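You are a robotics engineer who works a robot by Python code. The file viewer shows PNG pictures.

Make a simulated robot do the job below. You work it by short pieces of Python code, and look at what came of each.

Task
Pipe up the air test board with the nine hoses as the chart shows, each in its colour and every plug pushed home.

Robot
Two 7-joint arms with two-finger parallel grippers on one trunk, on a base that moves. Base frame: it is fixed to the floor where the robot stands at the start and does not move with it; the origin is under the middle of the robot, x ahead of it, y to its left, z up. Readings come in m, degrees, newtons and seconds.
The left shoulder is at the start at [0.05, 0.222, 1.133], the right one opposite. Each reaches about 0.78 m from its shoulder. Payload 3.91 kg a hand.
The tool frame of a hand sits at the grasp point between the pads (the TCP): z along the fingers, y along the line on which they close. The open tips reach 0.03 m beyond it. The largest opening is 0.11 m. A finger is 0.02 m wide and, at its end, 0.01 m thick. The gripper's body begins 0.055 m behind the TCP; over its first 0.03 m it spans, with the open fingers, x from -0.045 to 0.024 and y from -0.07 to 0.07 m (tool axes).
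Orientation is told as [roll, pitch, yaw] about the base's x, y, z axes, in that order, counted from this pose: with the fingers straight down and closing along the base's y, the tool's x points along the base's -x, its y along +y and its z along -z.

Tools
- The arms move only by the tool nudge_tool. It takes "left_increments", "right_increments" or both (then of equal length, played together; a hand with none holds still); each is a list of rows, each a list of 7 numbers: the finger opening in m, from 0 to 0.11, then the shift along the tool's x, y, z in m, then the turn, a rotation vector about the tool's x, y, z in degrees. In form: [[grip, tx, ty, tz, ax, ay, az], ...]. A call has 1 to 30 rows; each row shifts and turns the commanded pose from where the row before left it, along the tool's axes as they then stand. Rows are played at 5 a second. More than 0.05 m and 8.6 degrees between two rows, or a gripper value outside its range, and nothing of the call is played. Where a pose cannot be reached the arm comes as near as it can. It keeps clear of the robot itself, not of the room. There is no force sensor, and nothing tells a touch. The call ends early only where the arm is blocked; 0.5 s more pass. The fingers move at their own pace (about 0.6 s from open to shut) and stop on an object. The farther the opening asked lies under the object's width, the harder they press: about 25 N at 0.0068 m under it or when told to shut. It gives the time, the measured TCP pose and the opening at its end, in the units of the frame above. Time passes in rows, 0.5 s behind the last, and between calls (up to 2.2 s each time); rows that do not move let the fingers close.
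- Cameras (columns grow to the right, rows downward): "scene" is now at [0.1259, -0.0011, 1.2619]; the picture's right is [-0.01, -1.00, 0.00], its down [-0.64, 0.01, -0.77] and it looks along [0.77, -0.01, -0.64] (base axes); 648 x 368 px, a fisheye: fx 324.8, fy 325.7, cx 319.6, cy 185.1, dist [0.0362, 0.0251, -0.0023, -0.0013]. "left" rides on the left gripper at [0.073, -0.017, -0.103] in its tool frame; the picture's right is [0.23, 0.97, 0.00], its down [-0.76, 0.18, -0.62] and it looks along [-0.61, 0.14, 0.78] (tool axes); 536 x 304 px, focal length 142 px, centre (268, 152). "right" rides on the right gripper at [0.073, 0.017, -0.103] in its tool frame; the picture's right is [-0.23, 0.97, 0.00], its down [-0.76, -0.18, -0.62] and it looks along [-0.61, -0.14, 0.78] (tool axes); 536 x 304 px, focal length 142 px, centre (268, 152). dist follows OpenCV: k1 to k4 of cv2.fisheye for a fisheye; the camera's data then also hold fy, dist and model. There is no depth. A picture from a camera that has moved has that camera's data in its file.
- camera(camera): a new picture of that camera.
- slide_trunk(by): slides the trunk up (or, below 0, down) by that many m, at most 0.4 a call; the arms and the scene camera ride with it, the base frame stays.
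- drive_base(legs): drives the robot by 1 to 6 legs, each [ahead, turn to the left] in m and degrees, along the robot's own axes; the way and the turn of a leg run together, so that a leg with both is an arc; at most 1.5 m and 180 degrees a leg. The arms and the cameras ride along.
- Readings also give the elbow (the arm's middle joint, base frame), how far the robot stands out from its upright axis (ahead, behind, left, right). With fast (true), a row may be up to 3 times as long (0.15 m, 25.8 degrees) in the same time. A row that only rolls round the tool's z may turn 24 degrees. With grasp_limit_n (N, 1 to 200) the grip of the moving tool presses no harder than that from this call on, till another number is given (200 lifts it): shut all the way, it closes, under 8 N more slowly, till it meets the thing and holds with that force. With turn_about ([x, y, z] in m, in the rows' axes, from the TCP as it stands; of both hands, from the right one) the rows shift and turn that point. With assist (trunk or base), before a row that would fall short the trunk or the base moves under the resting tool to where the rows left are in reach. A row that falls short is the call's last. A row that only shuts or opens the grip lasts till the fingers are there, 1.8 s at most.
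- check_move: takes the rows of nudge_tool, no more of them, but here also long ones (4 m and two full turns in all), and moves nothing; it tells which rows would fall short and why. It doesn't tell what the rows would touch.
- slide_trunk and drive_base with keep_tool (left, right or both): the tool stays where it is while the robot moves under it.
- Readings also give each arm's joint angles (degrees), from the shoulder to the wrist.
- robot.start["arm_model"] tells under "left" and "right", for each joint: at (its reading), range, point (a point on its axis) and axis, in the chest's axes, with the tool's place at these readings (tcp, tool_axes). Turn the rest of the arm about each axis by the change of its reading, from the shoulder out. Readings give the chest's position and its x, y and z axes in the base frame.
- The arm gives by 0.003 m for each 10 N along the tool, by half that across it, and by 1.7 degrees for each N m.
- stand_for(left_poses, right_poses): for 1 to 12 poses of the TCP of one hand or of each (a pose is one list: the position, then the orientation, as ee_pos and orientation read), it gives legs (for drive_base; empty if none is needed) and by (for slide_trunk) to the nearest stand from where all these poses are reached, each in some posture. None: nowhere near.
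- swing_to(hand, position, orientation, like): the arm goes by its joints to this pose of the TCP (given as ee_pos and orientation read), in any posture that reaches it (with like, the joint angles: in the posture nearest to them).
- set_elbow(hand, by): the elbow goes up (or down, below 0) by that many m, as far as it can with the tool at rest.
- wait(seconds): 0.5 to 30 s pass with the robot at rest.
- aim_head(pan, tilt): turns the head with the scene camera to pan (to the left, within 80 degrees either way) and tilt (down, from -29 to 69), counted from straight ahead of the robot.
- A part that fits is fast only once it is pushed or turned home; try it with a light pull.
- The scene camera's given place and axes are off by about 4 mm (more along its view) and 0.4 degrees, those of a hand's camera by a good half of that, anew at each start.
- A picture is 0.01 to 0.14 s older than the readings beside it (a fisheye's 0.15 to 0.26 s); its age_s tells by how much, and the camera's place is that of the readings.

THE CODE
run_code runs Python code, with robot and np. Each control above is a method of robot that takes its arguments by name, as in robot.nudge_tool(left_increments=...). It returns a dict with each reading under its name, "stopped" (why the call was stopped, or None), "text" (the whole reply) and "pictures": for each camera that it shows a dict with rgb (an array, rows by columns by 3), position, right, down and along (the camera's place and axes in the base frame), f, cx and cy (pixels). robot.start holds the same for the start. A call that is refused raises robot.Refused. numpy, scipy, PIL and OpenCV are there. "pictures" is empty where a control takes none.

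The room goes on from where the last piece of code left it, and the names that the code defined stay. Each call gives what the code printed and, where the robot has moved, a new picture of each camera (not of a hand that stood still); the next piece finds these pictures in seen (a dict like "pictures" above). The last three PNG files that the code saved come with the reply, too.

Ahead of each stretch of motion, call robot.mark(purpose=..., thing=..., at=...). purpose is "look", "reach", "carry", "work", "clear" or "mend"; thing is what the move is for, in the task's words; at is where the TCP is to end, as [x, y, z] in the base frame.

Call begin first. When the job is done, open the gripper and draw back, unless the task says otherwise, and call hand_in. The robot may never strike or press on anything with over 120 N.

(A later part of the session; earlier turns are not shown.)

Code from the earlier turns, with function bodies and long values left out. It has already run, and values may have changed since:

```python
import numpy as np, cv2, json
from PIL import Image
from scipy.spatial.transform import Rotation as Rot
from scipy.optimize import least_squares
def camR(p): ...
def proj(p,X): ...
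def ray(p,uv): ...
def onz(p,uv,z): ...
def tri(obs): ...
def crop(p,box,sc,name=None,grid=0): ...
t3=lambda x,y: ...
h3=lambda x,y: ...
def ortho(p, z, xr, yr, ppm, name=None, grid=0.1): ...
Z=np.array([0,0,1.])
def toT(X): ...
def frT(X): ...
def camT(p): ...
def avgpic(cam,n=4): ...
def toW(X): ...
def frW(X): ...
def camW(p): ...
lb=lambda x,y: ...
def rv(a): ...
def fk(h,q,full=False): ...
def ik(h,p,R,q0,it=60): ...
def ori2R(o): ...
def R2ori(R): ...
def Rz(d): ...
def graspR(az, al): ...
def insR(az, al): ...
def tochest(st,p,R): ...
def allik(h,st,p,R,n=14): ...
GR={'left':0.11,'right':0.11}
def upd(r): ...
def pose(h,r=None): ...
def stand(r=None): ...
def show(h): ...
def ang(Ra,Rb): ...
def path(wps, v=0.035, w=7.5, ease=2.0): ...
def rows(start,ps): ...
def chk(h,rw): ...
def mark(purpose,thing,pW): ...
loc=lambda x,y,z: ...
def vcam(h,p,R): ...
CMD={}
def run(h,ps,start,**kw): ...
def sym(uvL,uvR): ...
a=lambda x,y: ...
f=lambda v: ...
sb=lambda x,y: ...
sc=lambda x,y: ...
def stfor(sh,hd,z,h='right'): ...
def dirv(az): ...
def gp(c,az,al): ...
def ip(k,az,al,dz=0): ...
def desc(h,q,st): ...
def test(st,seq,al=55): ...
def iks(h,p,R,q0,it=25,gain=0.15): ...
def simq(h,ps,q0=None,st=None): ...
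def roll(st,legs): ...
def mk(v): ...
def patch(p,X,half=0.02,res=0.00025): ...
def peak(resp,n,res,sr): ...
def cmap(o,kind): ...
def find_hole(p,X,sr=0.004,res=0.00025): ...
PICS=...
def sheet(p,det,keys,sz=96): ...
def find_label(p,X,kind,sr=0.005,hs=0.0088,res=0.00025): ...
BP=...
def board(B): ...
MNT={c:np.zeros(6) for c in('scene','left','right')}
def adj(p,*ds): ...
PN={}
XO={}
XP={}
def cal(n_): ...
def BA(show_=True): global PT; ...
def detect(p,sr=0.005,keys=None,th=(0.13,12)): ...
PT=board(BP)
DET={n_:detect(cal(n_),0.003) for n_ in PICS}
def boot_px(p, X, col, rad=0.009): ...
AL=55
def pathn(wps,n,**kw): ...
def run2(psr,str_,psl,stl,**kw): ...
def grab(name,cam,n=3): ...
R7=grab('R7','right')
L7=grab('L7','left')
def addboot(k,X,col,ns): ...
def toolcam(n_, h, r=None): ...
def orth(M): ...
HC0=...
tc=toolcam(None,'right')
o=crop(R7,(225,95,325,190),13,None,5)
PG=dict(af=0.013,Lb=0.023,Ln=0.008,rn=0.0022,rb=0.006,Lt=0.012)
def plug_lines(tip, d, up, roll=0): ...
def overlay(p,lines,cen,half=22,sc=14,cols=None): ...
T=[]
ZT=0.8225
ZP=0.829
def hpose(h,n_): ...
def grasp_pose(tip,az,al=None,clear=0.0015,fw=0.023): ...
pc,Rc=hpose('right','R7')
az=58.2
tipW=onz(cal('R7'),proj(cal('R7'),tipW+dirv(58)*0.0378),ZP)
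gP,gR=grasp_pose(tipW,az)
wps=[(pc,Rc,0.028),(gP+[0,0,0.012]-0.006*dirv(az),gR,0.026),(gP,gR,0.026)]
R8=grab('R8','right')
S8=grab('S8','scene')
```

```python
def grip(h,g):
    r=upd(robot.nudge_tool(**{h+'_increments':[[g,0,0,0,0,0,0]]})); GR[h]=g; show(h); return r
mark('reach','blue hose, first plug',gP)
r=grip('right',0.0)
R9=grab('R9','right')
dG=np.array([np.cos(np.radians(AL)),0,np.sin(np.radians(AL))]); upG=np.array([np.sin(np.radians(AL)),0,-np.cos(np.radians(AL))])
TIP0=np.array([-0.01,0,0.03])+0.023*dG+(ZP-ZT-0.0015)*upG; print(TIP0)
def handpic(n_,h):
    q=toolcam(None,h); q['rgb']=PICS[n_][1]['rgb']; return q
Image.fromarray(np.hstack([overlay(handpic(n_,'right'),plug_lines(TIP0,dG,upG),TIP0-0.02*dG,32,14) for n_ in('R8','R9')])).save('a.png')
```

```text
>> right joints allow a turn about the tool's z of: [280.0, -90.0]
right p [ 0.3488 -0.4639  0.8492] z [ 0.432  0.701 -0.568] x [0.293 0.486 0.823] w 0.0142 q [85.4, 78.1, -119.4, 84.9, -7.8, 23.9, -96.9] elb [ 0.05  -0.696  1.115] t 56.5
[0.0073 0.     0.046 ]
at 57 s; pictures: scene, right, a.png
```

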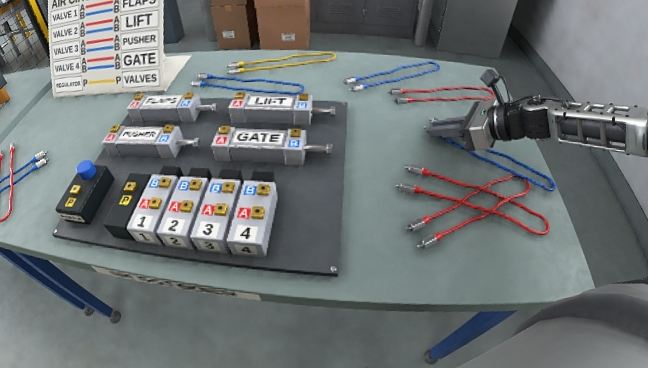

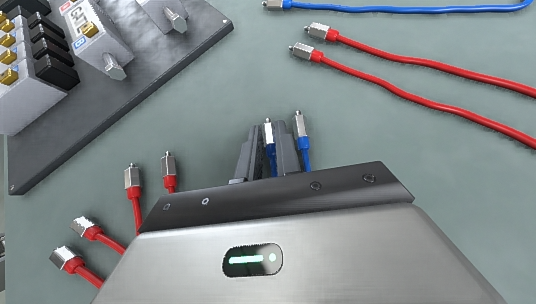

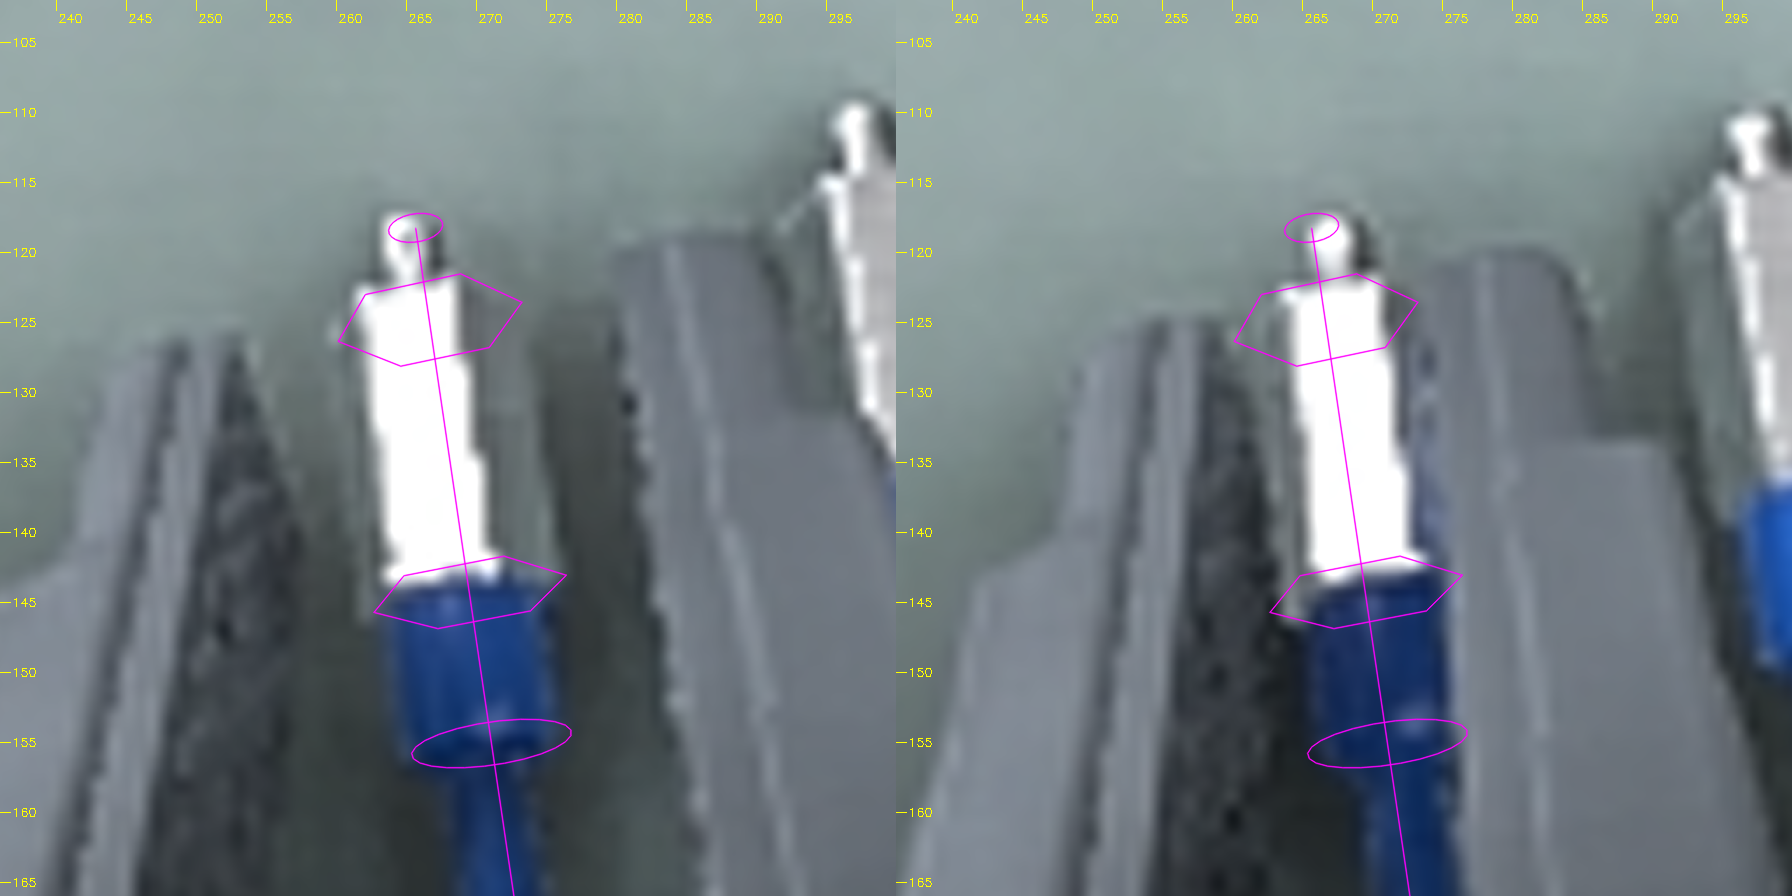

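```python
def handpts(h):
    sg=1 if h=='right' else -1; P=[]
    for x in(-0.01,0.01):
        for y in(-0.022,0.022):
            for z in(0.03,0,-0.03): P.append([x,y,z])
    for x in(-0.045,-0.01,0.028):
        for y in np.linspace(-0.075,0.075,7):
            for z in(-0.055,-0.09,-0.125): P.append([x,y,z])
    c,C=HC0[h]
    for a in(-0.02,0,0.02):
        for b in(-0.02,0,0.02):
            for d in(0.002,-0.035): P.append(c+C@[a,b,d])
    for z in(-0.15,-0.19,-0.23):
        for t in np.arange(8)*np.pi/4: P.append([0.048*np.cos(t),0.048*np.sin(t),z])
    return np.array(P)
DONE={}
def height(P):
    x,y=P[:,0],P[:,1]; H=np.full(len(P),ZT)
    def box(x0,x1,y0,y1,z): H[(x>x0)&(x<x1)&(y>y0)&(y<y1)&(H<z)]=z
    box(0.03,0.44,-0.265,0.26,0.833); box(0.05,0.2,-0.16,0.112,0.8805); box(0.06,0.185,0.17,0.24,0.8805); box(0.135,0.18,0.18,0.225,0.895)
    for x0 in(0.235,0.345): box(x0,x0+0.055,-0.245,-0.025,0.8805); box(x0,x0+0.055,0.005,0.225,0.8805)
    for k in DONE: q=PT['h'+k]; box(q[0]-0.018,q[0]+0.018,q[1]-0.018,q[1]+0.018,0.918)
    m=(y>0.185)&(y<0.63)&(x>0.47); H[m]=np.minimum(1.11,ZT+(x[m]-0.47)*2.4)
    return H
def clearance(h,ps,skip=None):
    P=handpts(h); out=[]
    for p,R,g in ps:
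        Q=P@R.T+p; c=Q[:,2]-height(Q); out.append((c[:12].min(),c[12:].min()))
    return (np.array(out)*1000).round().astype(int).T
def ins_pose(k,az,dz,tip=None,al=None):
    R=insR(az,al or AL); return PT['h'+k]+[0,0,dz]-R@(TIP0 if tip is None else tip),R
def slerp(A,B,t): return A@rv(t*Rot.from_matrix(A.T@B).as_rotvec())
def carry_wps(p0,R0_,p1,R1,top=0.99,g=0.0):
    return [(p0,R0_,g),(p0+[0,0,0.05]+0.03*(p1-p0)*[1,1,0],slerp(R0_,R1,0.06),g),(np.r_[(0.55*p1+0.45*p0)[:2],top],slerp(R0_,R1,0.6),g),(p1+[0,0,0.03]+0.03*(p0-p1)*[1,1,0],slerp(R0_,R1,0.98),g),(p1,R1,g)]
p0,R0_=CMD['right']; p1,R1=ins_pose('4B',-45,0.012)
wps=carry_wps(p0,R0_,p1,R1); ps=path(wps,v=0.025,w=7.5,ease=3); print(len(ps)); print(clearance('right',ps))
c=chk('right',rows(wps[0],ps))
if 'every row is in reach' in c['text']:
    mark('carry','blue hose to valve 4 B',p1); r=run('right',ps,wps[0])
```

```text
23
[[  5  17  36  56  72  84  95 104 112 119 125 130 132 121 120 118 116 113  65  55  39  27  23]
 [ 26  38  58  82 101 118 133 147 160 172 183 192 183 173 173 167 149 137 124 113  93  80  76]]
every row is in reach
>> right joints allow a turn about the tool's z of: [200.0, -140.0]
rows 23 err mm [ 0.5 -0.   1.5] deg [ 0.23 -0.23  0.28]
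right p [ 0.1272 -0.1295  0.9353] z [ 0.411 -0.4   -0.819] x [-0.58   0.579 -0.574] w 0.0142 q [110.9, -7.4, -120.8, 87.6, -81.3, 90.8, -25.5] elb [ 0.097 -0.303  1.229] t 61.6
at 62 s; pictures: scene, right
```

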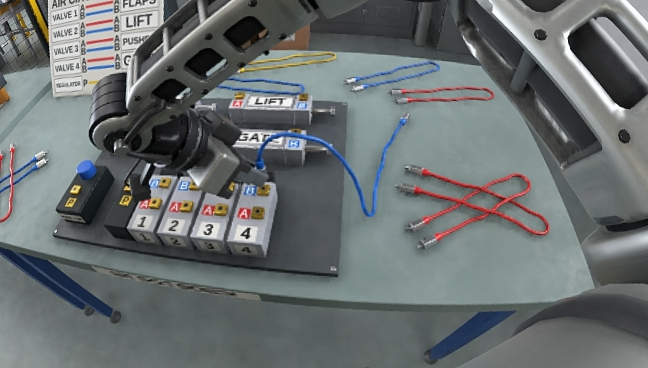

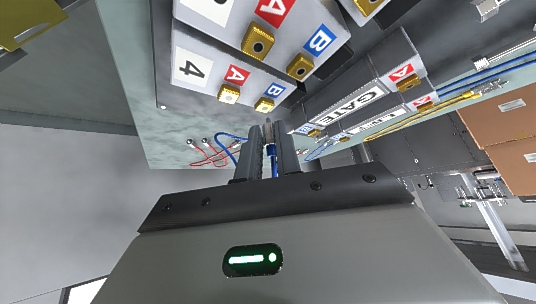

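```python
R10=grab('R10','right'); S10=grab('S10','scene')
DET['R10']=detect(cal('R10'),0.005); DET['S10']=detect(cal('S10'),0.003)
print({k:(round(v[1],2),(v[2]*1e3).round(1).tolist()[:2]) for k,v in DET['R10'].items()})
print({k:(round(v[1],2),(v[2]*1e3).round(1).tolist()[:2]) for k,v in DET['S10'].items()})
def port_lines(k):
    X=PT['h'+k]; Rb=Rz(BP['psi']); c=np.linspace(0,2*np.pi,25)
    return [np.array([X+Rb@[a*0.009,b*0.009,0] for a,b in((1,1),(1,-1),(-1,-1),(-1,1),(1,1))]),np.array([X+[0.003*np.cos(t),0.003*np.sin(t),0] for t in c]),np.array([X,X+[0,0,0.02]])]
def view_ins(h,k,nh,ns,tip,d=None,up=None,half=28,name='a.png'):
    p,R=hpose(h,nh); d=dG if d is None else d; up=upG if up is None else up
    L=plug_lines(p+R@tip,R@d,R@up)+port_lines(k); cols=[(255,0,255)]*5+[(0,255,0)]*3; cen=(p+R@tip+PT['h'+k])/2+[0,0,0.008]
    a=overlay(cal(nh),L,cen,half,14,cols); b=overlay(cal(ns),L,cen,half,14,cols); a0=overlay(cal(nh),[],cen,half,14); b0=overlay(cal(ns),[],cen,half,14)
    Image.fromarray(np.vstack([np.hstack([a,b]),np.hstack([a0,b0])])).save(name); print('tip - hole mm',((p+R@tip-PT['h'+k])*1e3).round(1),'axis',(R@d).round(3))
view_ins('right','4B','R10','S10',TIP0)
crop(R10,(150,0,450,190),5,'b.png',10);
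```

```text
{'h3A': (np.float64(0.94), [1.3, 1.0]), 'h3B': (np.float64(1.17), [1.8, 0.8]), 'l3B': (np.float64(87.15), [1.8, 1.3]), 'l4A': (np.float64(90.4), [1.3, 0.5]), 'h4B': (np.float64(0.19), [1.5, -0.3]), 'l4B': (np.float64(48.69), [1.8, 0.5]), 'hGA': (np.float64(0.56), [4.2, 1.5]), 'lGA': (np.float64(96.83), [2.8, 1.8]), 'hGB': (np.float64(0.22), [3.0, -0.5]), 'lGB': (np.float64(16.97), [-1.0, 0.8]), 'lLA': (np.float64(59.19), [4.5, 1.8])}
{'h1A': (np.float64(0.78), [-0.3, -0.5]), 'l1A': (np.float64(40.09), [-0.5, 0.8]), 'h1B': (np.float64(0.78), [0.3, -0.5]), 'l1B': (np.float64(33.55), [0.3, 0.8]), 'h2A': (np.float64(0.81), [0.0, -0.5]), 'l2A': (np.float64(51.29), [-0.3, 0.3]), 'h2B': (np.float64(0.22), [-1.3, 1.0]), 'l2B': (np.float64(37.15), [-0.8, 0.5]), 'h3A': (np.float64(0.74), [0.0, -0.3]), 'l3A': (np.float64(54.27), [0.0, 0.0]), 'h4A': (np.float64(0.65), [0.3, -0.3]), 'l4A': (np.float64(66.39), [0.0, -0.5]), 'h4B': (np.float64(0.42), [-0.5, -0.5]), 'l4B': (np.float64(43.52), [0.0, -0.3]), 'hGB': (np.float64(0.16), [1.5, -0.5]), 'lGB': (np.float64(46.65), [-1.0, -0.3]), 'hLA': (np.float64(0.18), [1.5, -0.3]), 'lLA': (np.float64(41.74), [0.2, -0.3]), 'hLB': (np.float64(0.24), [-0.7, 0.0]), 'lLB': (np.float64(29.45), [0.2, 0.0]), 'hRP': (np.float64(0.41), [0.0, -0.3]), 'lRP': (np.float64(37.13), [0.3, -0.3]), 'lVP': (np.float64(41.32), [0.0, -0.3])}
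tip - hole mm [ 1.5 -0.  13.5] axis [ 0.003  0.004 -1.   ]
at 62 s; pictures: a.png, b.png
```

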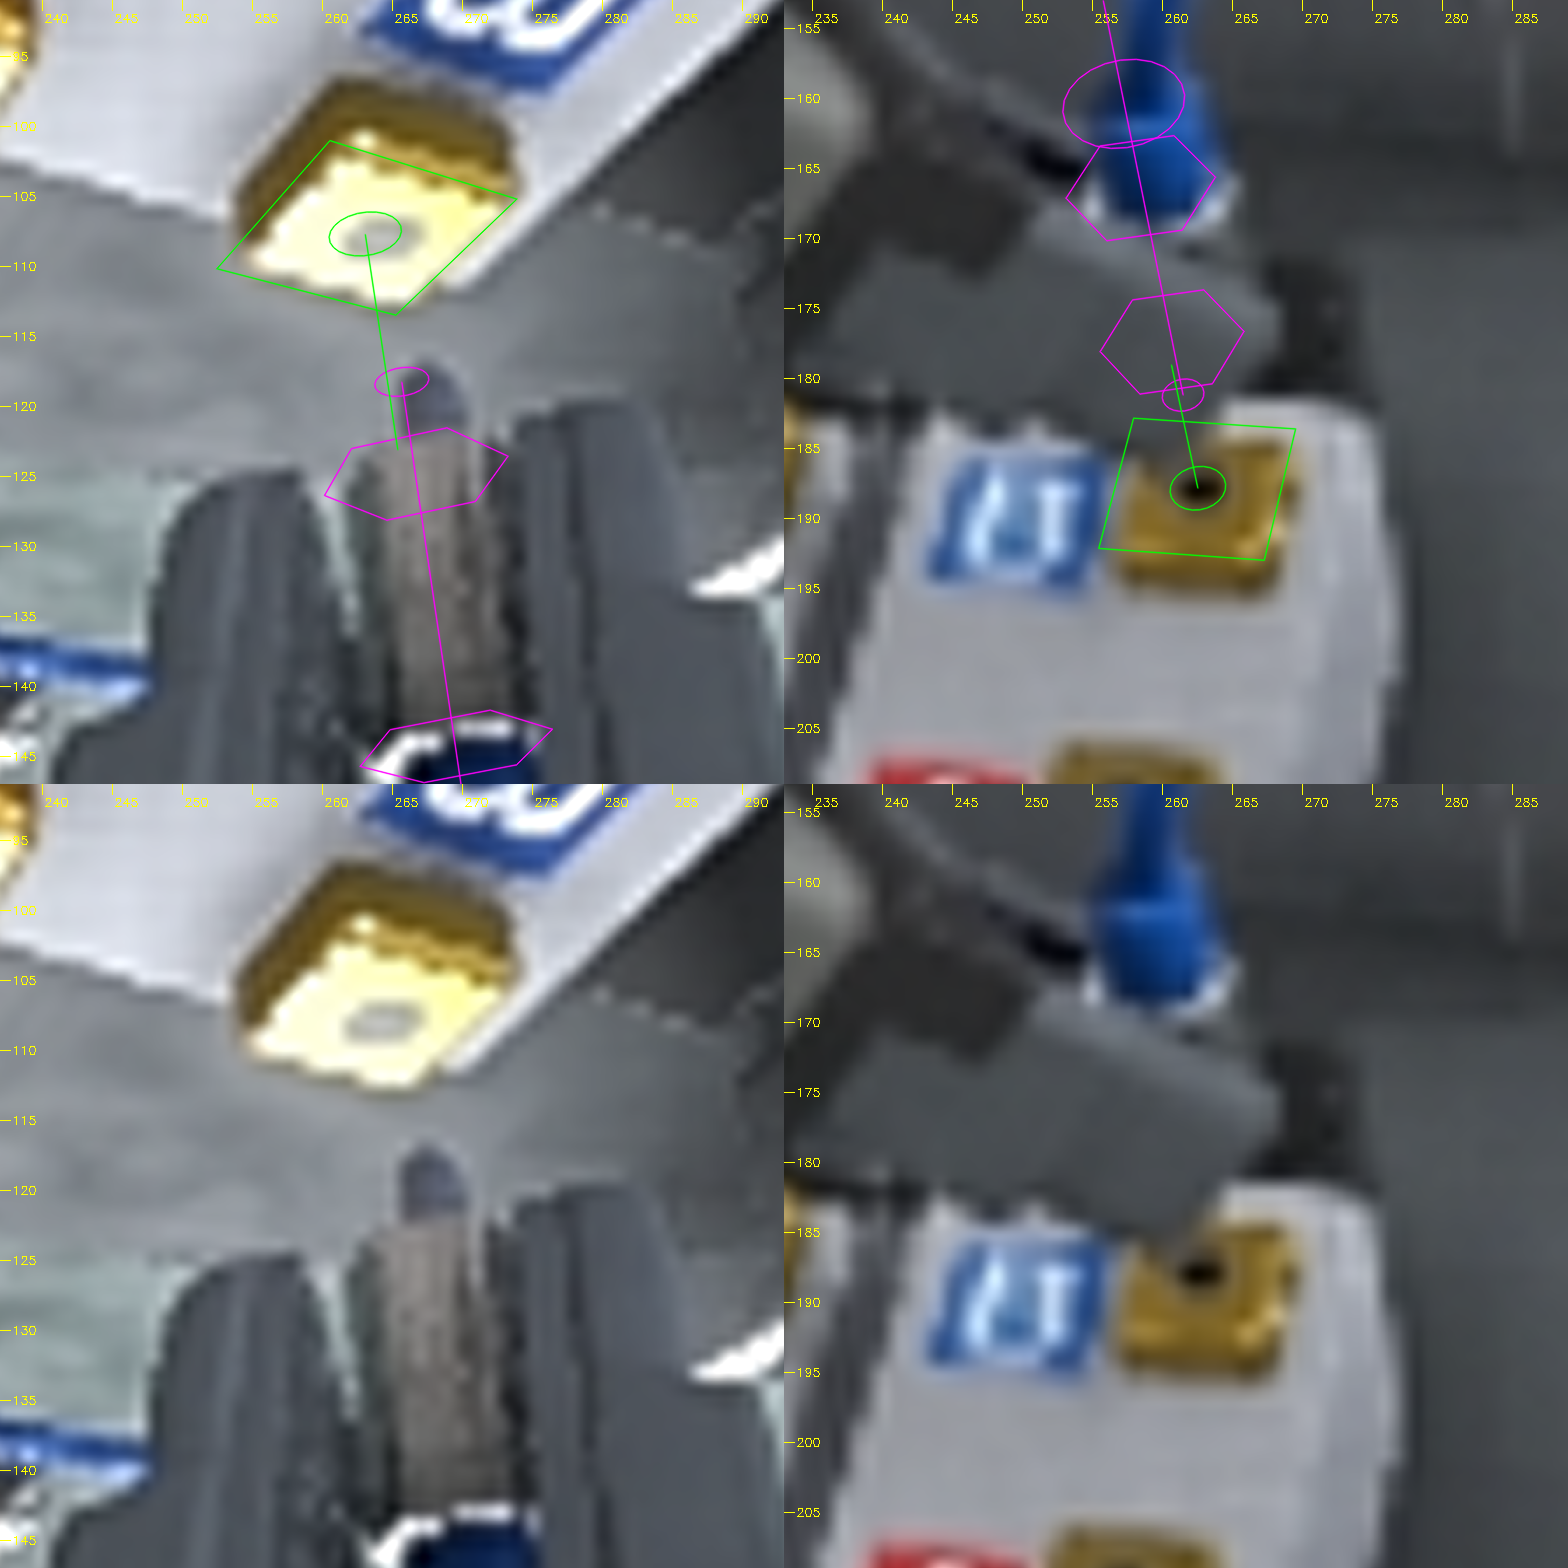

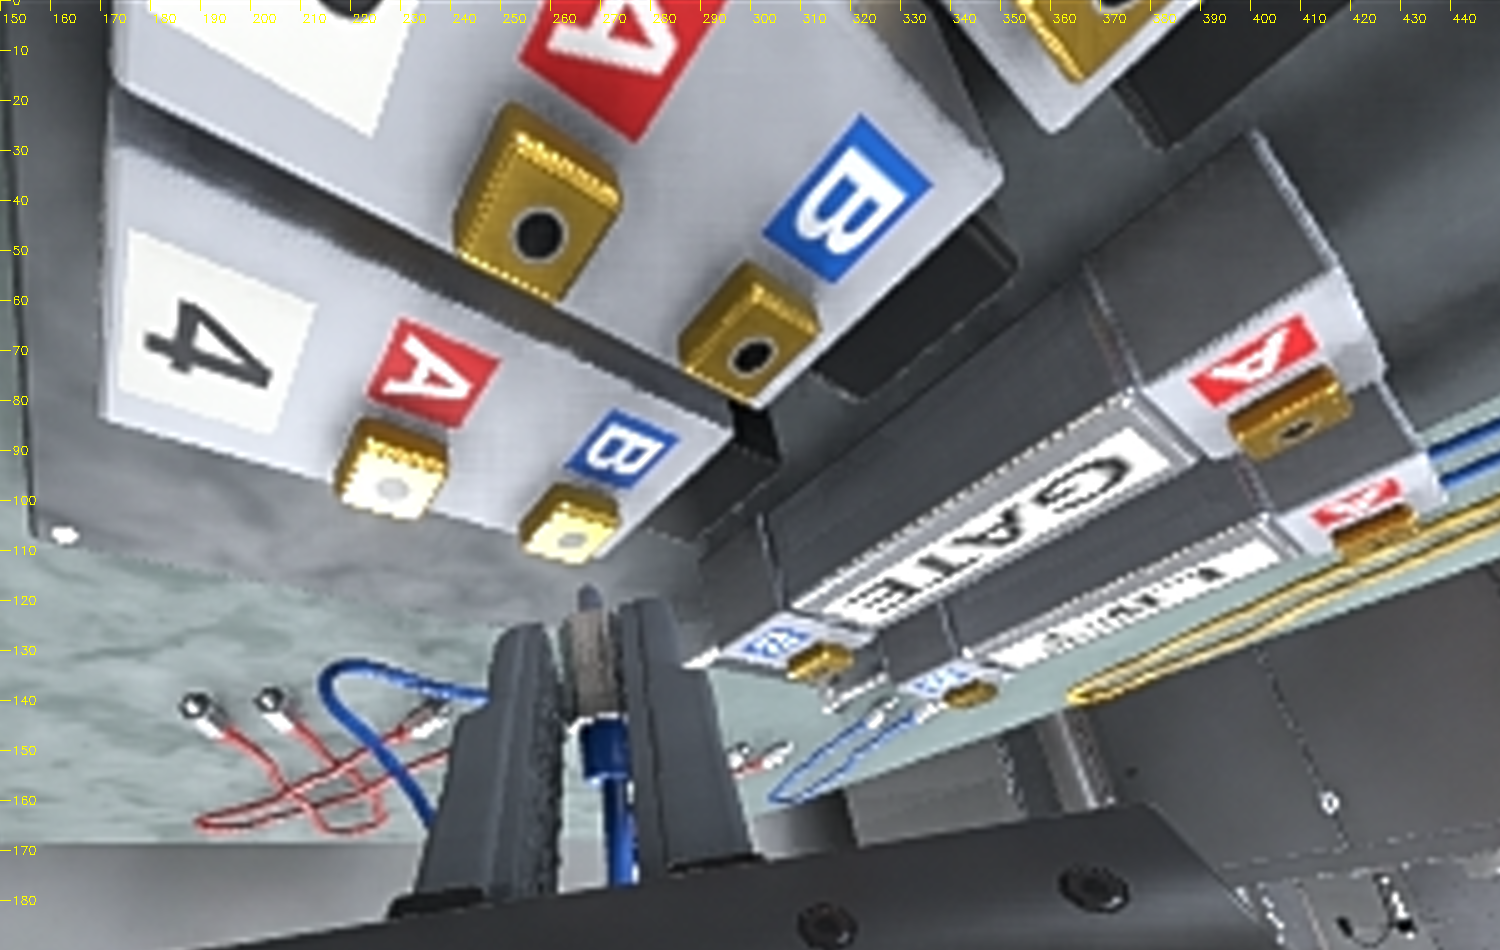

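```python
DET['R10']=detect(cal('R10'),0.005,th=(0.05,30)); DET['R8']=detect(cal('R8'),0.004); DET['S8']=detect(cal('S8'),0.003)
for k in('h2B','l2B','l1B'): DET['S10'].pop(k,None)
for k in('hGB','hLA','hLB'): DET['R10'].pop(k,None)
addboot('Ra1',XP['Ra1'],'r',['R8']); addboot('Ra2',XP['Ra2'],'r',['R8']); addboot('Rb1',XP['Rb1'],'r',['R8']); addboot('Rb2',XP['Rb2'],'r',['R8']); addboot('Rf2',XP['Rf2'],'r',['R8'])
print(list(DET['R10']),list(DET['R8']))
BA()
TIP=TIP0+[0,0.002,0]
view_ins('right','4B','R10','S10',TIP)
print(hpose('right','R10')[0],pose('right')[0],CMD['right'][0])
```

```text
['h3A', 'h3B', 'l3B', 'l4A', 'h4B', 'l4B', 'hGA', 'lGA', 'lLA'] ['h4B']
{'psi': (np.float64(-0.1804), np.float64(0.0539)), 'xA': (np.float64(0.0995), np.float64(0.0003)), 'xB': (np.float64(0.1415), np.float64(0.0003)), 'y1': (np.float64(0.0247), np.float64(0.0003)), 'pitch': (np.float64(0.056), np.float64(0.0001)), 'xc1': (np.float64(0.2723), np.float64(0.0004)), 'xc2': (np.float64(0.3823), np.float64(0.0004)), 'yPA': (np.float64(0.2074), np.float64(0.0004)), 'yGA': (np.float64(-0.042), np.float64(0.0004)), 'dAB': (np.float64(0.1318), np.float64(0.0002)), 'xRP': (np.float64(0.1099), np.float64(0.0004)), 'yRP': (np.float64(0.2043), np.float64(0.0004)), 'xVP': (np.float64(0.1267), np.float64(0.0004)), 'yVP': (np.float64(0.0868), np.float64(0.0004)), 'zv': (np.float64(0.8723), np.float64(0.0006)), 'zc': (np.float64(0.8725), np.float64(0.0006)), 'zr': (np.float64(0.8717), np.float64(0.0007)), 'dz': (np.float64(0.0076), np.float64(0.0001)), 'lvx': (np.float64(-0.0002), np.float64(0.0001)), 'lvy': (np.float64(0.0213), np.float64(0.0001)), 'lcx': (np.float64(-0.023), np.float64(0.0002)), 'lcy': (np.float64(-0.0002), np.float64(0.0001)), 'lpx': (np.float64(-0.0241), np.float64(0.0002)), 'lpy':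 (np.float64(-0.0001), np.float64(0.0002)), 'zvp': (np.float64(0.8721), np.float64(0.0006))}
scene [ 0.1 -0.9 -1.7] [-0.26 -0.02  0.21] sd [0.6 0.7 0.8]
left [ 0.8 -0.3  1.8] [-0.01  0.14 -0.07] sd [0.5 0.7 0.8]
right [-0.1 -2.5 -1.3] [-0.22  0.05  0.17] sd [0.6 0.6 0.6]
S0 14 rms 0.33 [ 0.1  0.3 -0. ] [-0.04  0.08  0.08] ['lFA']
L0 4 rms 0.13 [ 0.3 -0.2  0.3] [0.03 0.07 0.03] []
R2 1 rms 0.23 [ 0.1 -0.5  0. ] [0.06 0.01 0.1 ] []
S4 31 rms 0.21 [-0.1  0.1 -0.3] [0.01 0.02 0.02] []
L4 26 rms 0.11 [-0.   0.2 -0.3] [-0.02 -0.05 -0.02] []
R4 17 rms 0.21 [ 0.7 -0.   0.1] [ 0.01  0.11 -0.  ] []
S5 40 rms 0.23 [0.5 0.  0.7] [-0.01 -0.03 -0.02] []
S6 42 rms 0.16 [-0.2 -0.2 -0.2] [ 0.03 -0.03 -0.05] []
L6 33 rms 0.1 [-0.2 -0.1  0.1] [ 0.01  0.02 -0.03] []
R6 9 rms 0.21 [-0.   0.4  0.2] [-0.05  0.01 -0.04] []
R7 6 rms 0.18 [-0.1  0.2 -0.6] [-0.01 -0.02 -0.06] []
S7 40 rms 0.17 [-0.2 -0.2 -0.4] [-0.01  0.   -0.03] []
L7 22 rms 0.09 [-0.   0.1  0.1] [-0.03 -0.01  0.01] []
R8 6 rms 0.14 [-0.2 -0.1 -0.2] [-0.04 -0.09  0.04] []
S8 35 rms 0.17 [ 0.  -0.   0.1] [-0.01 -0.03  0.01] []
R10 9 rms 0.14 [-0.5 -0.2  0.5] [ 0.01 -0.02 -0.01] []
S10 20 rms 0.19 [-0.2 -0.1  0.1] [-0.   -0.01 -0.01] []
Ra1 [ 0.242  -0.4122  0.8296]
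Ra2 [ 0.1989 -0.3924  0.83  ]
Rb1 [ 0.1389 -0.4001  0.8304]
Rb2 [ 0.1085 -0.4164  0.8304]
Br2 [ 0.3499 -0.4601  0.8271]
Rf2 [ 0.4668 -0.4087  0.8291]
tip - hole mm [ 2.7  0.5 13.1] axis [ 0.003  0.004 -1.   ]
[ 0.1277 -0.1304  0.9349] [ 0.1272 -0.1295  0.9353] [ 0.1267 -0.1295  0.9338]
at 62 s; pictures: a.png
```

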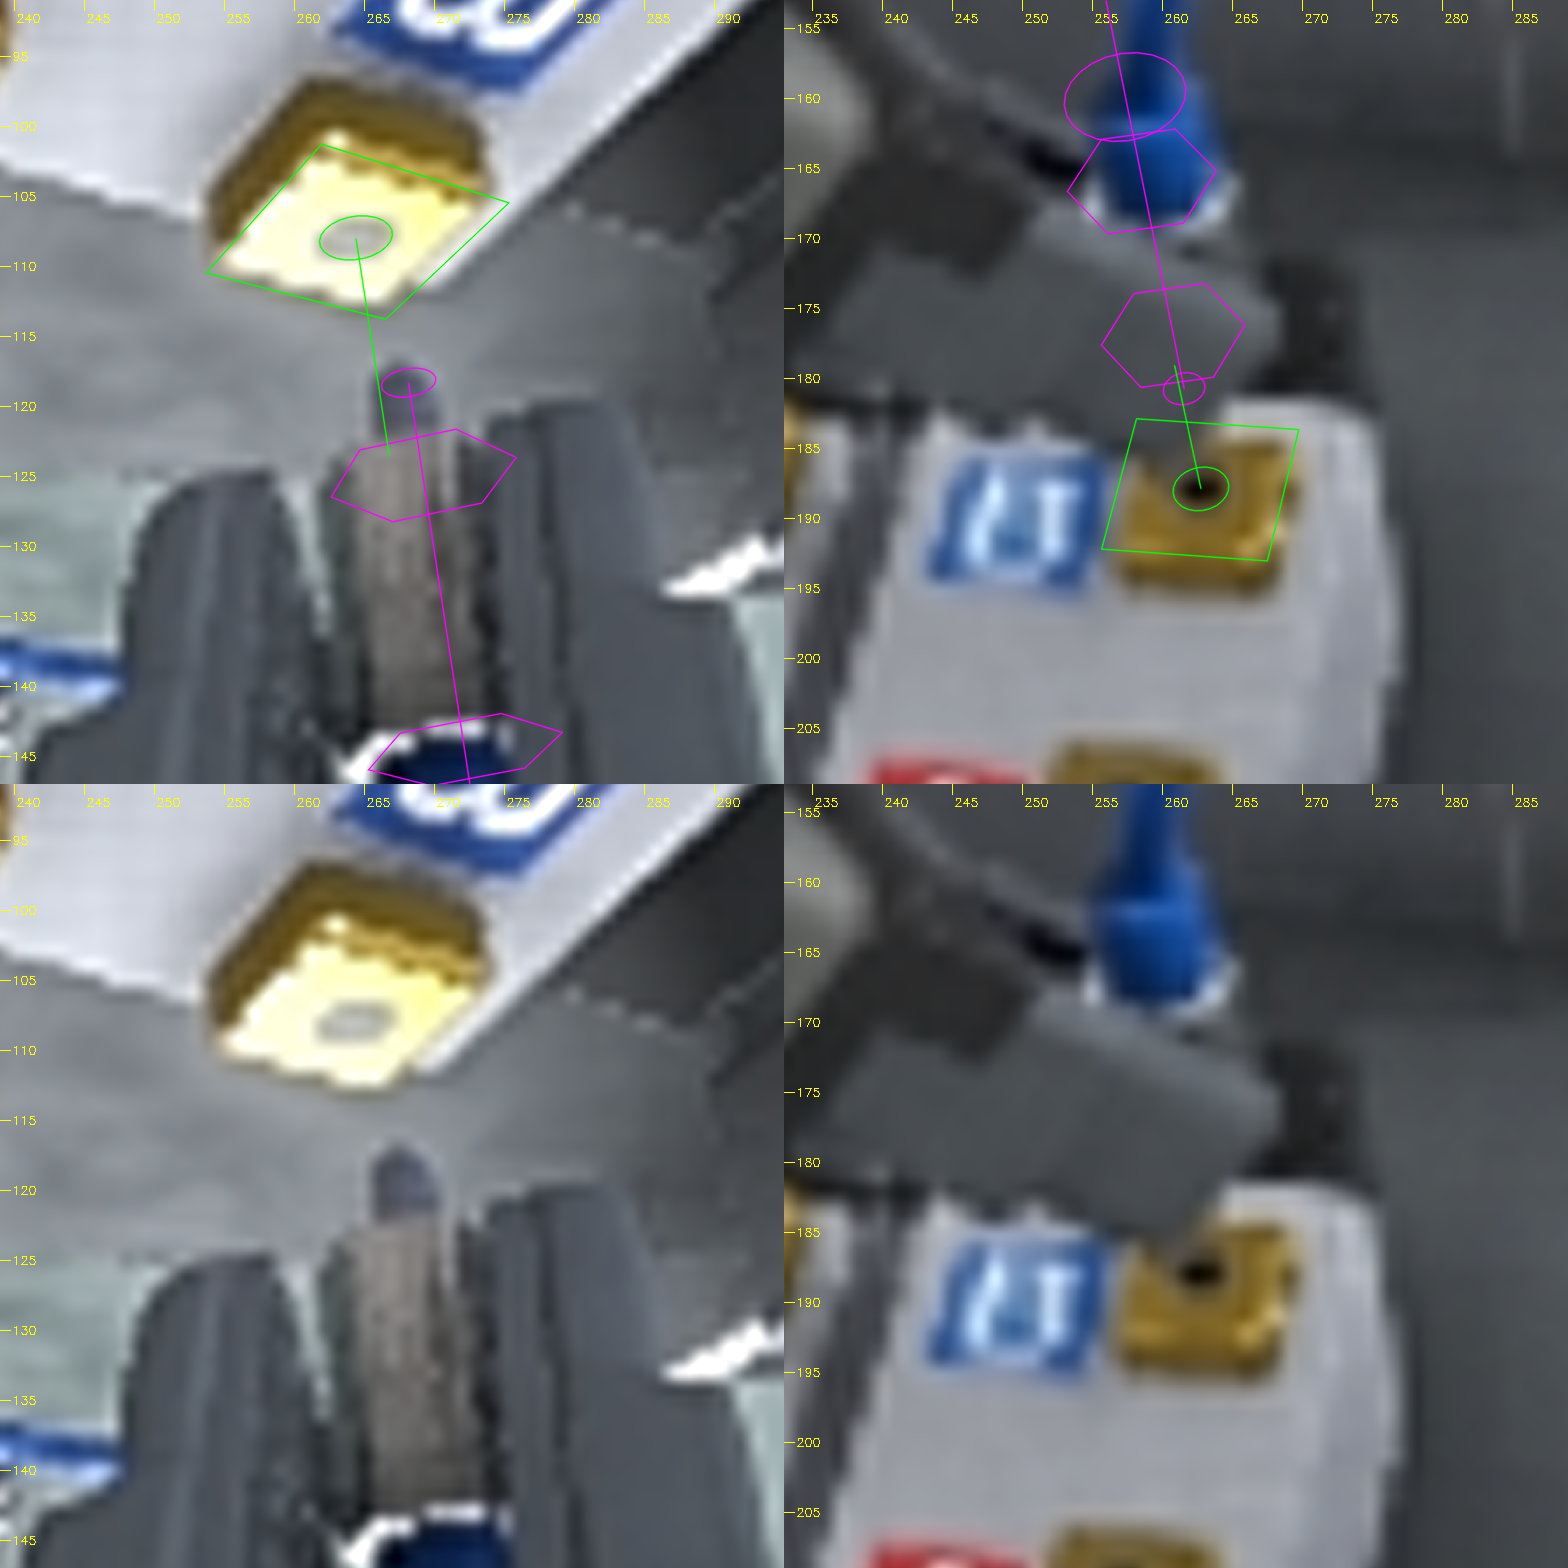

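```python
def shift(h,ds,g=None,dR=None,**kw):
    # ds: offsets in bench axes from the commanded pose, one per row
    p,R=CMD[h]; g=GR[h] if g is None else g
    ps=[(p+np.asarray(d,float),R if dR is None else slerp(R,dR@R,(i+1)/len(ds)),g[i] if isinstance(g,(list,tuple)) else g) for i,d in enumerate(ds)]
    return run(h,ps,(p,R),**kw)
tc=toolcam(None,'right'); rayT=(TIP0-tc['position'])/np.linalg.norm(TIP0-tc['position'])
TIP=TIP0+[0,0.0016,0]+0.0009*rayT; dP=rv(np.radians(2.0)*np.cross(dG,[0,1,0]))@dG; print(dP)
p,R=hpose('right','R10'); e=p+R@TIP-PT['h4B']; print(e)
d=np.array([-e[0],-e[1],0.002-e[2]])
mark('carry','blue hose to valve 4 B',CMD['right'][0]+d)
r=shift('right',[d*[0.6,0.6,0.3],d*[1,1,0.7],d])
def refine(n_,sr=0.004,th=(0.05,25),drop=(),quiet=False):
    # correct one picture's pose against the board model
    c,p=PICS[n_]; D=detect(cal(n_),sr,th=th)
    for k in list(D):
        if k in drop or (k[0]=='h' and k[1:] in DONE): D.pop(k)
    if not D: print('no marks'); return
    sn=np.r_[[.0008]*3,[np.radians(.1)]*3]; P=np.array([PT[k] for k in D]); uv=np.array([v[0] for v in D.values()])
    def f(x):
        e=((proj(adj(p,MNT[c],x),P)-uv)/0.25).ravel(); return np.r_[np.sign(e)*np.sqrt(4*np.log1p(e**2/4)),x/sn]
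    x=least_squares(f,np.zeros(6),x_scale=1e-3).x; PN[n_]=x; e=proj(cal(n_),P)-uv
    DET[n_]={k:D[k] for k,ee in zip(D,e) if np.abs(ee).max()<0.8}
    if not quiet: print(n_,(x[:3]*1e3).round(1),np.degrees(x[3:]).round(2),{k:ee.round(1).tolist() for k,ee in zip(D,e)} if c!='scene' else len(DET[n_]))
grab('R11','right'); grab('S11','scene'); refine('R11'); refine('S11',0.003,(0.13,15))
view_ins('right','4B','R11','S11',TIP,dP)
```

```text
[0.5732 0.0349 0.8187]
[ 0.0029 -0.0004  0.0127]
>> right joints allow a turn about the tool's z of: [200.0, -140.0]
rows 3 err mm [-1.1  0.3 -1.1] deg [ 0.24 -0.1   0.12]
right p [ 0.1227 -0.1288  0.922 ] z [ 0.408 -0.401 -0.82 ] x [-0.579  0.58  -0.572] w 0.0142 q [109.6, -8.1, -121.5, 87.6, -81.9, 90.1, -24.3] elb [ 0.1   -0.296  1.221] t 62.4
R11 [0.4 0.9 0. ] [ 0.04 -0.02 -0.02] {'h3A': [-0.1, 0.1], 'h3B': [-0.1, 0.1], 'l3B': [0.3, -0.1], 'l4A': [-0.0, 0.1], 'h4B': [0.0, -0.8], 'l4B': [-0.1, 0.1], 'hGA': [0.2, -0.2], 'lGA': [0.1, 0.2], 'hGB': [0.5, -0.2], 'hLA': [-0.2, -0.2], 'lLA': [-0.2, 0.2]}
S11 [-0.2 -0.3 -0. ] [-0.01  0.   -0.02] 21
tip - hole mm [-0.1 -0.2  1.9] axis [ 0.028  0.03  -0.999]
at 62 s; pictures: scene, right, a.png
```

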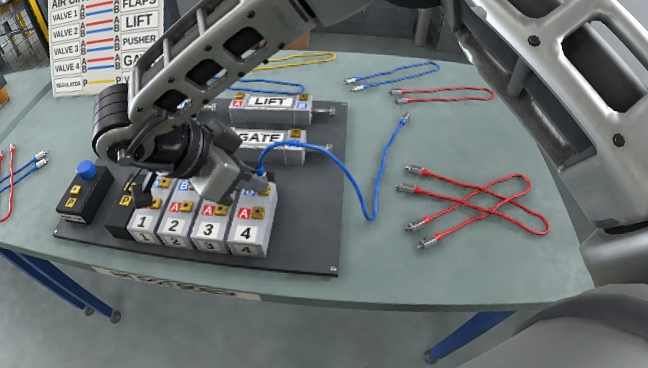

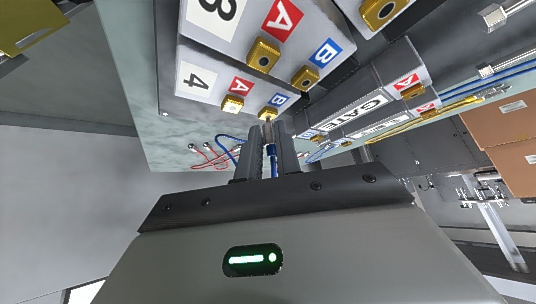

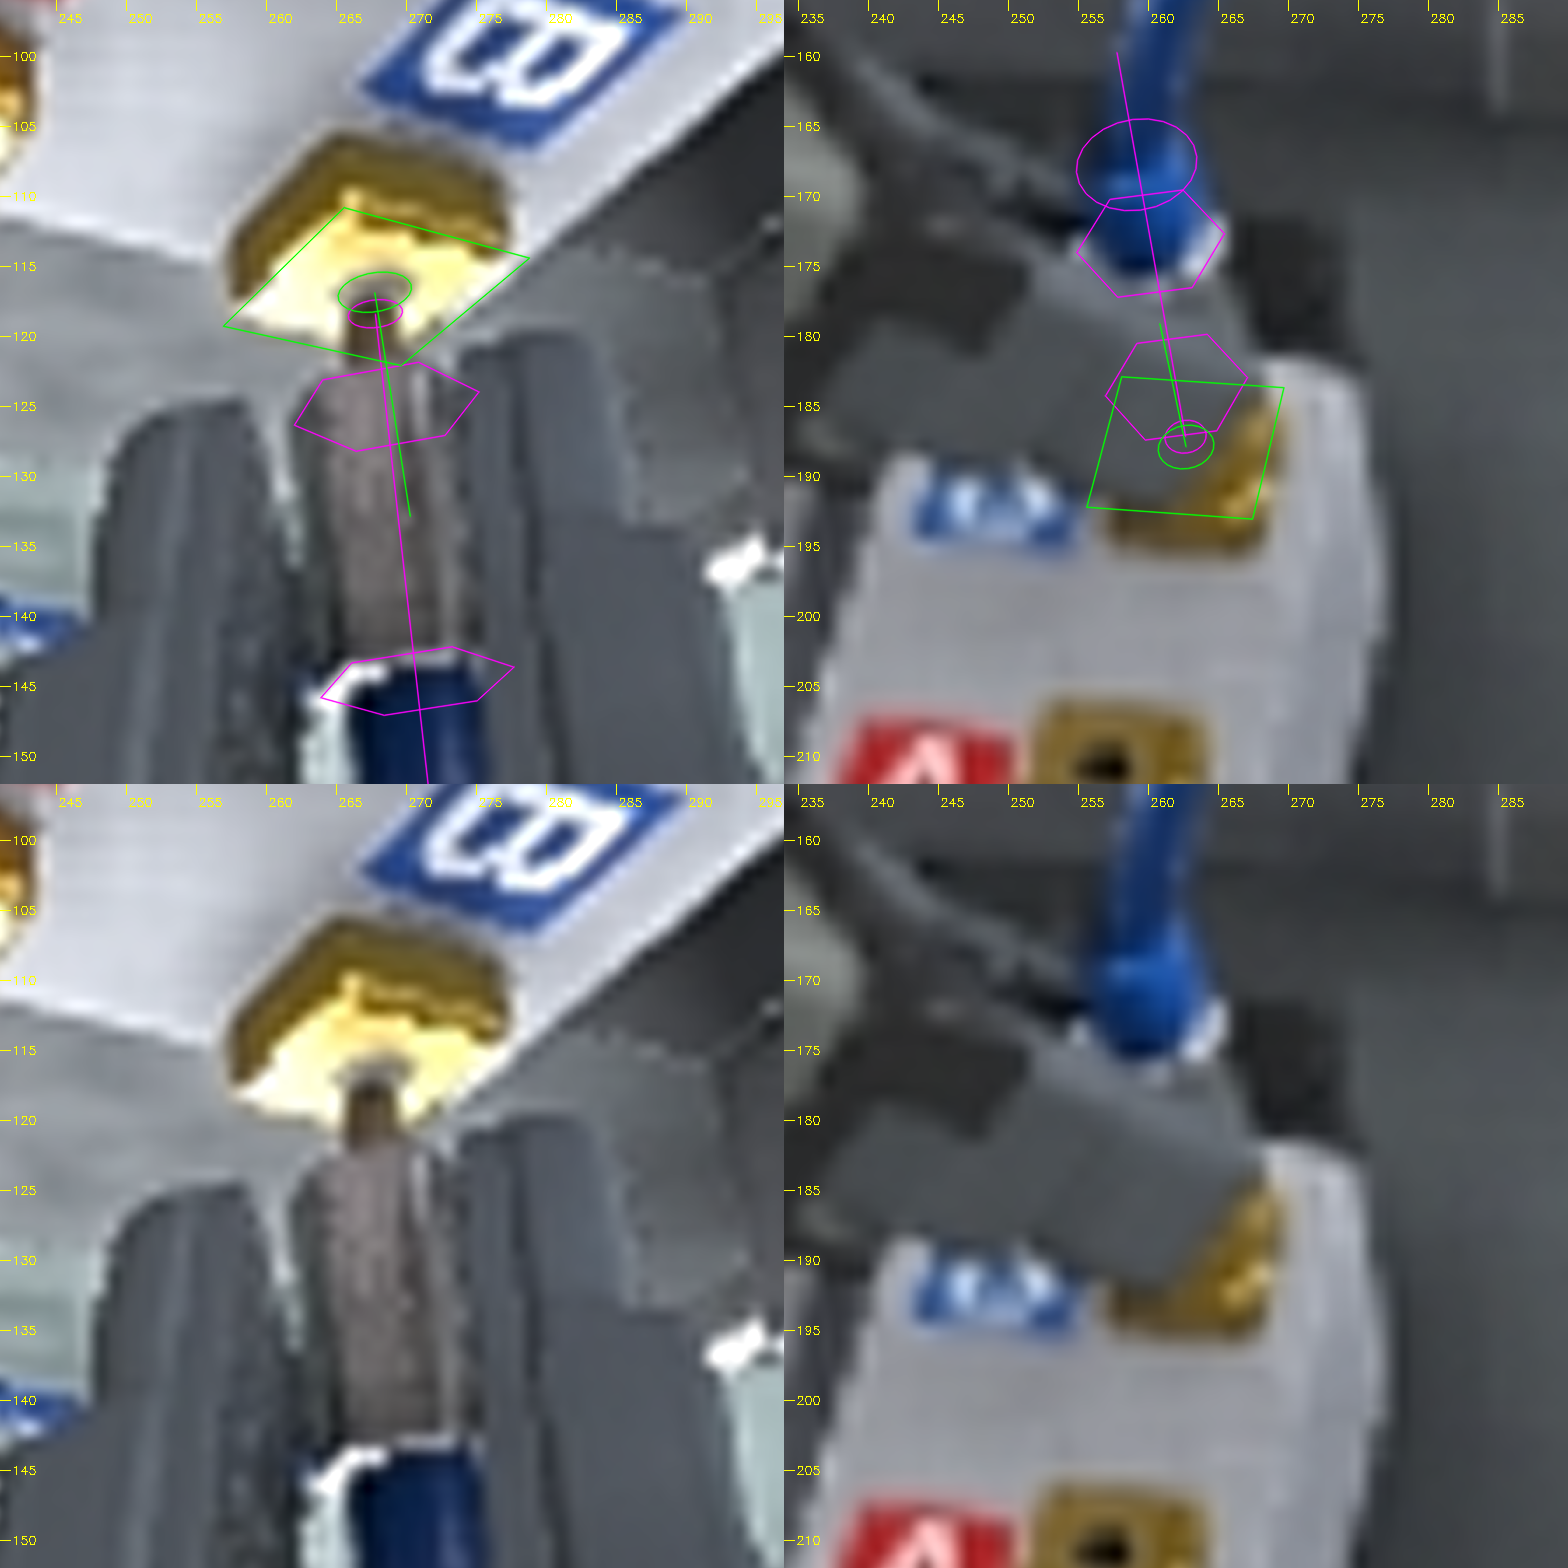

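```python
mark('work','blue hose plug into valve 4 B',CMD['right'][0]+[0,0,-0.008])
r=shift('right',[[0,0,-0.0025],[0,0,-0.005],[0,0,-0.008]])
grab('R12','right'); grab('S12','scene'); refine('R12',drop=('h4B',)); refine('S12',0.003,(0.13,15),drop=('h4B',))
view_ins('right','4B','R12','S12',TIP,dP)
```

```text
>> right joints allow a turn about the tool's z of: [200.0, -140.0]
rows 3 err mm [0.5 1.  3.8] deg [ 0.12 -0.69  0.15]
right p [ 0.1243 -0.1281  0.9189] z [ 0.416 -0.403 -0.815] x [-0.574  0.579 -0.579] w 0.0142 q [109.0, -8.6, -122.0, 87.3, -82.5, 90.0, -23.8] elb [ 0.097 -0.297  1.216] t 63.3
R12 [-0.2 -0.5  0.2] [ 0.07 -0.02 -0.02] {'h3A': [-0.3, 0.2], 'h3B': [0.0, -0.0], 'l3B': [0.4, -0.2], 'l4A': [0.1, 0.0], 'l4B': [-0.2, -0.1], 'hGA': [-0.2, -0.1], 'lGA': [0.0, 0.2], 'hGB': [0.5, -0.4]}
S12 [-0.1 -0.3  0.1] [-0.   -0.01 -0.  ] 18
tip - hole mm [ 0.3 -0.1 -2.3] axis [ 0.036  0.025 -0.999]
at 63 s; pictures: scene, right, a.png
```

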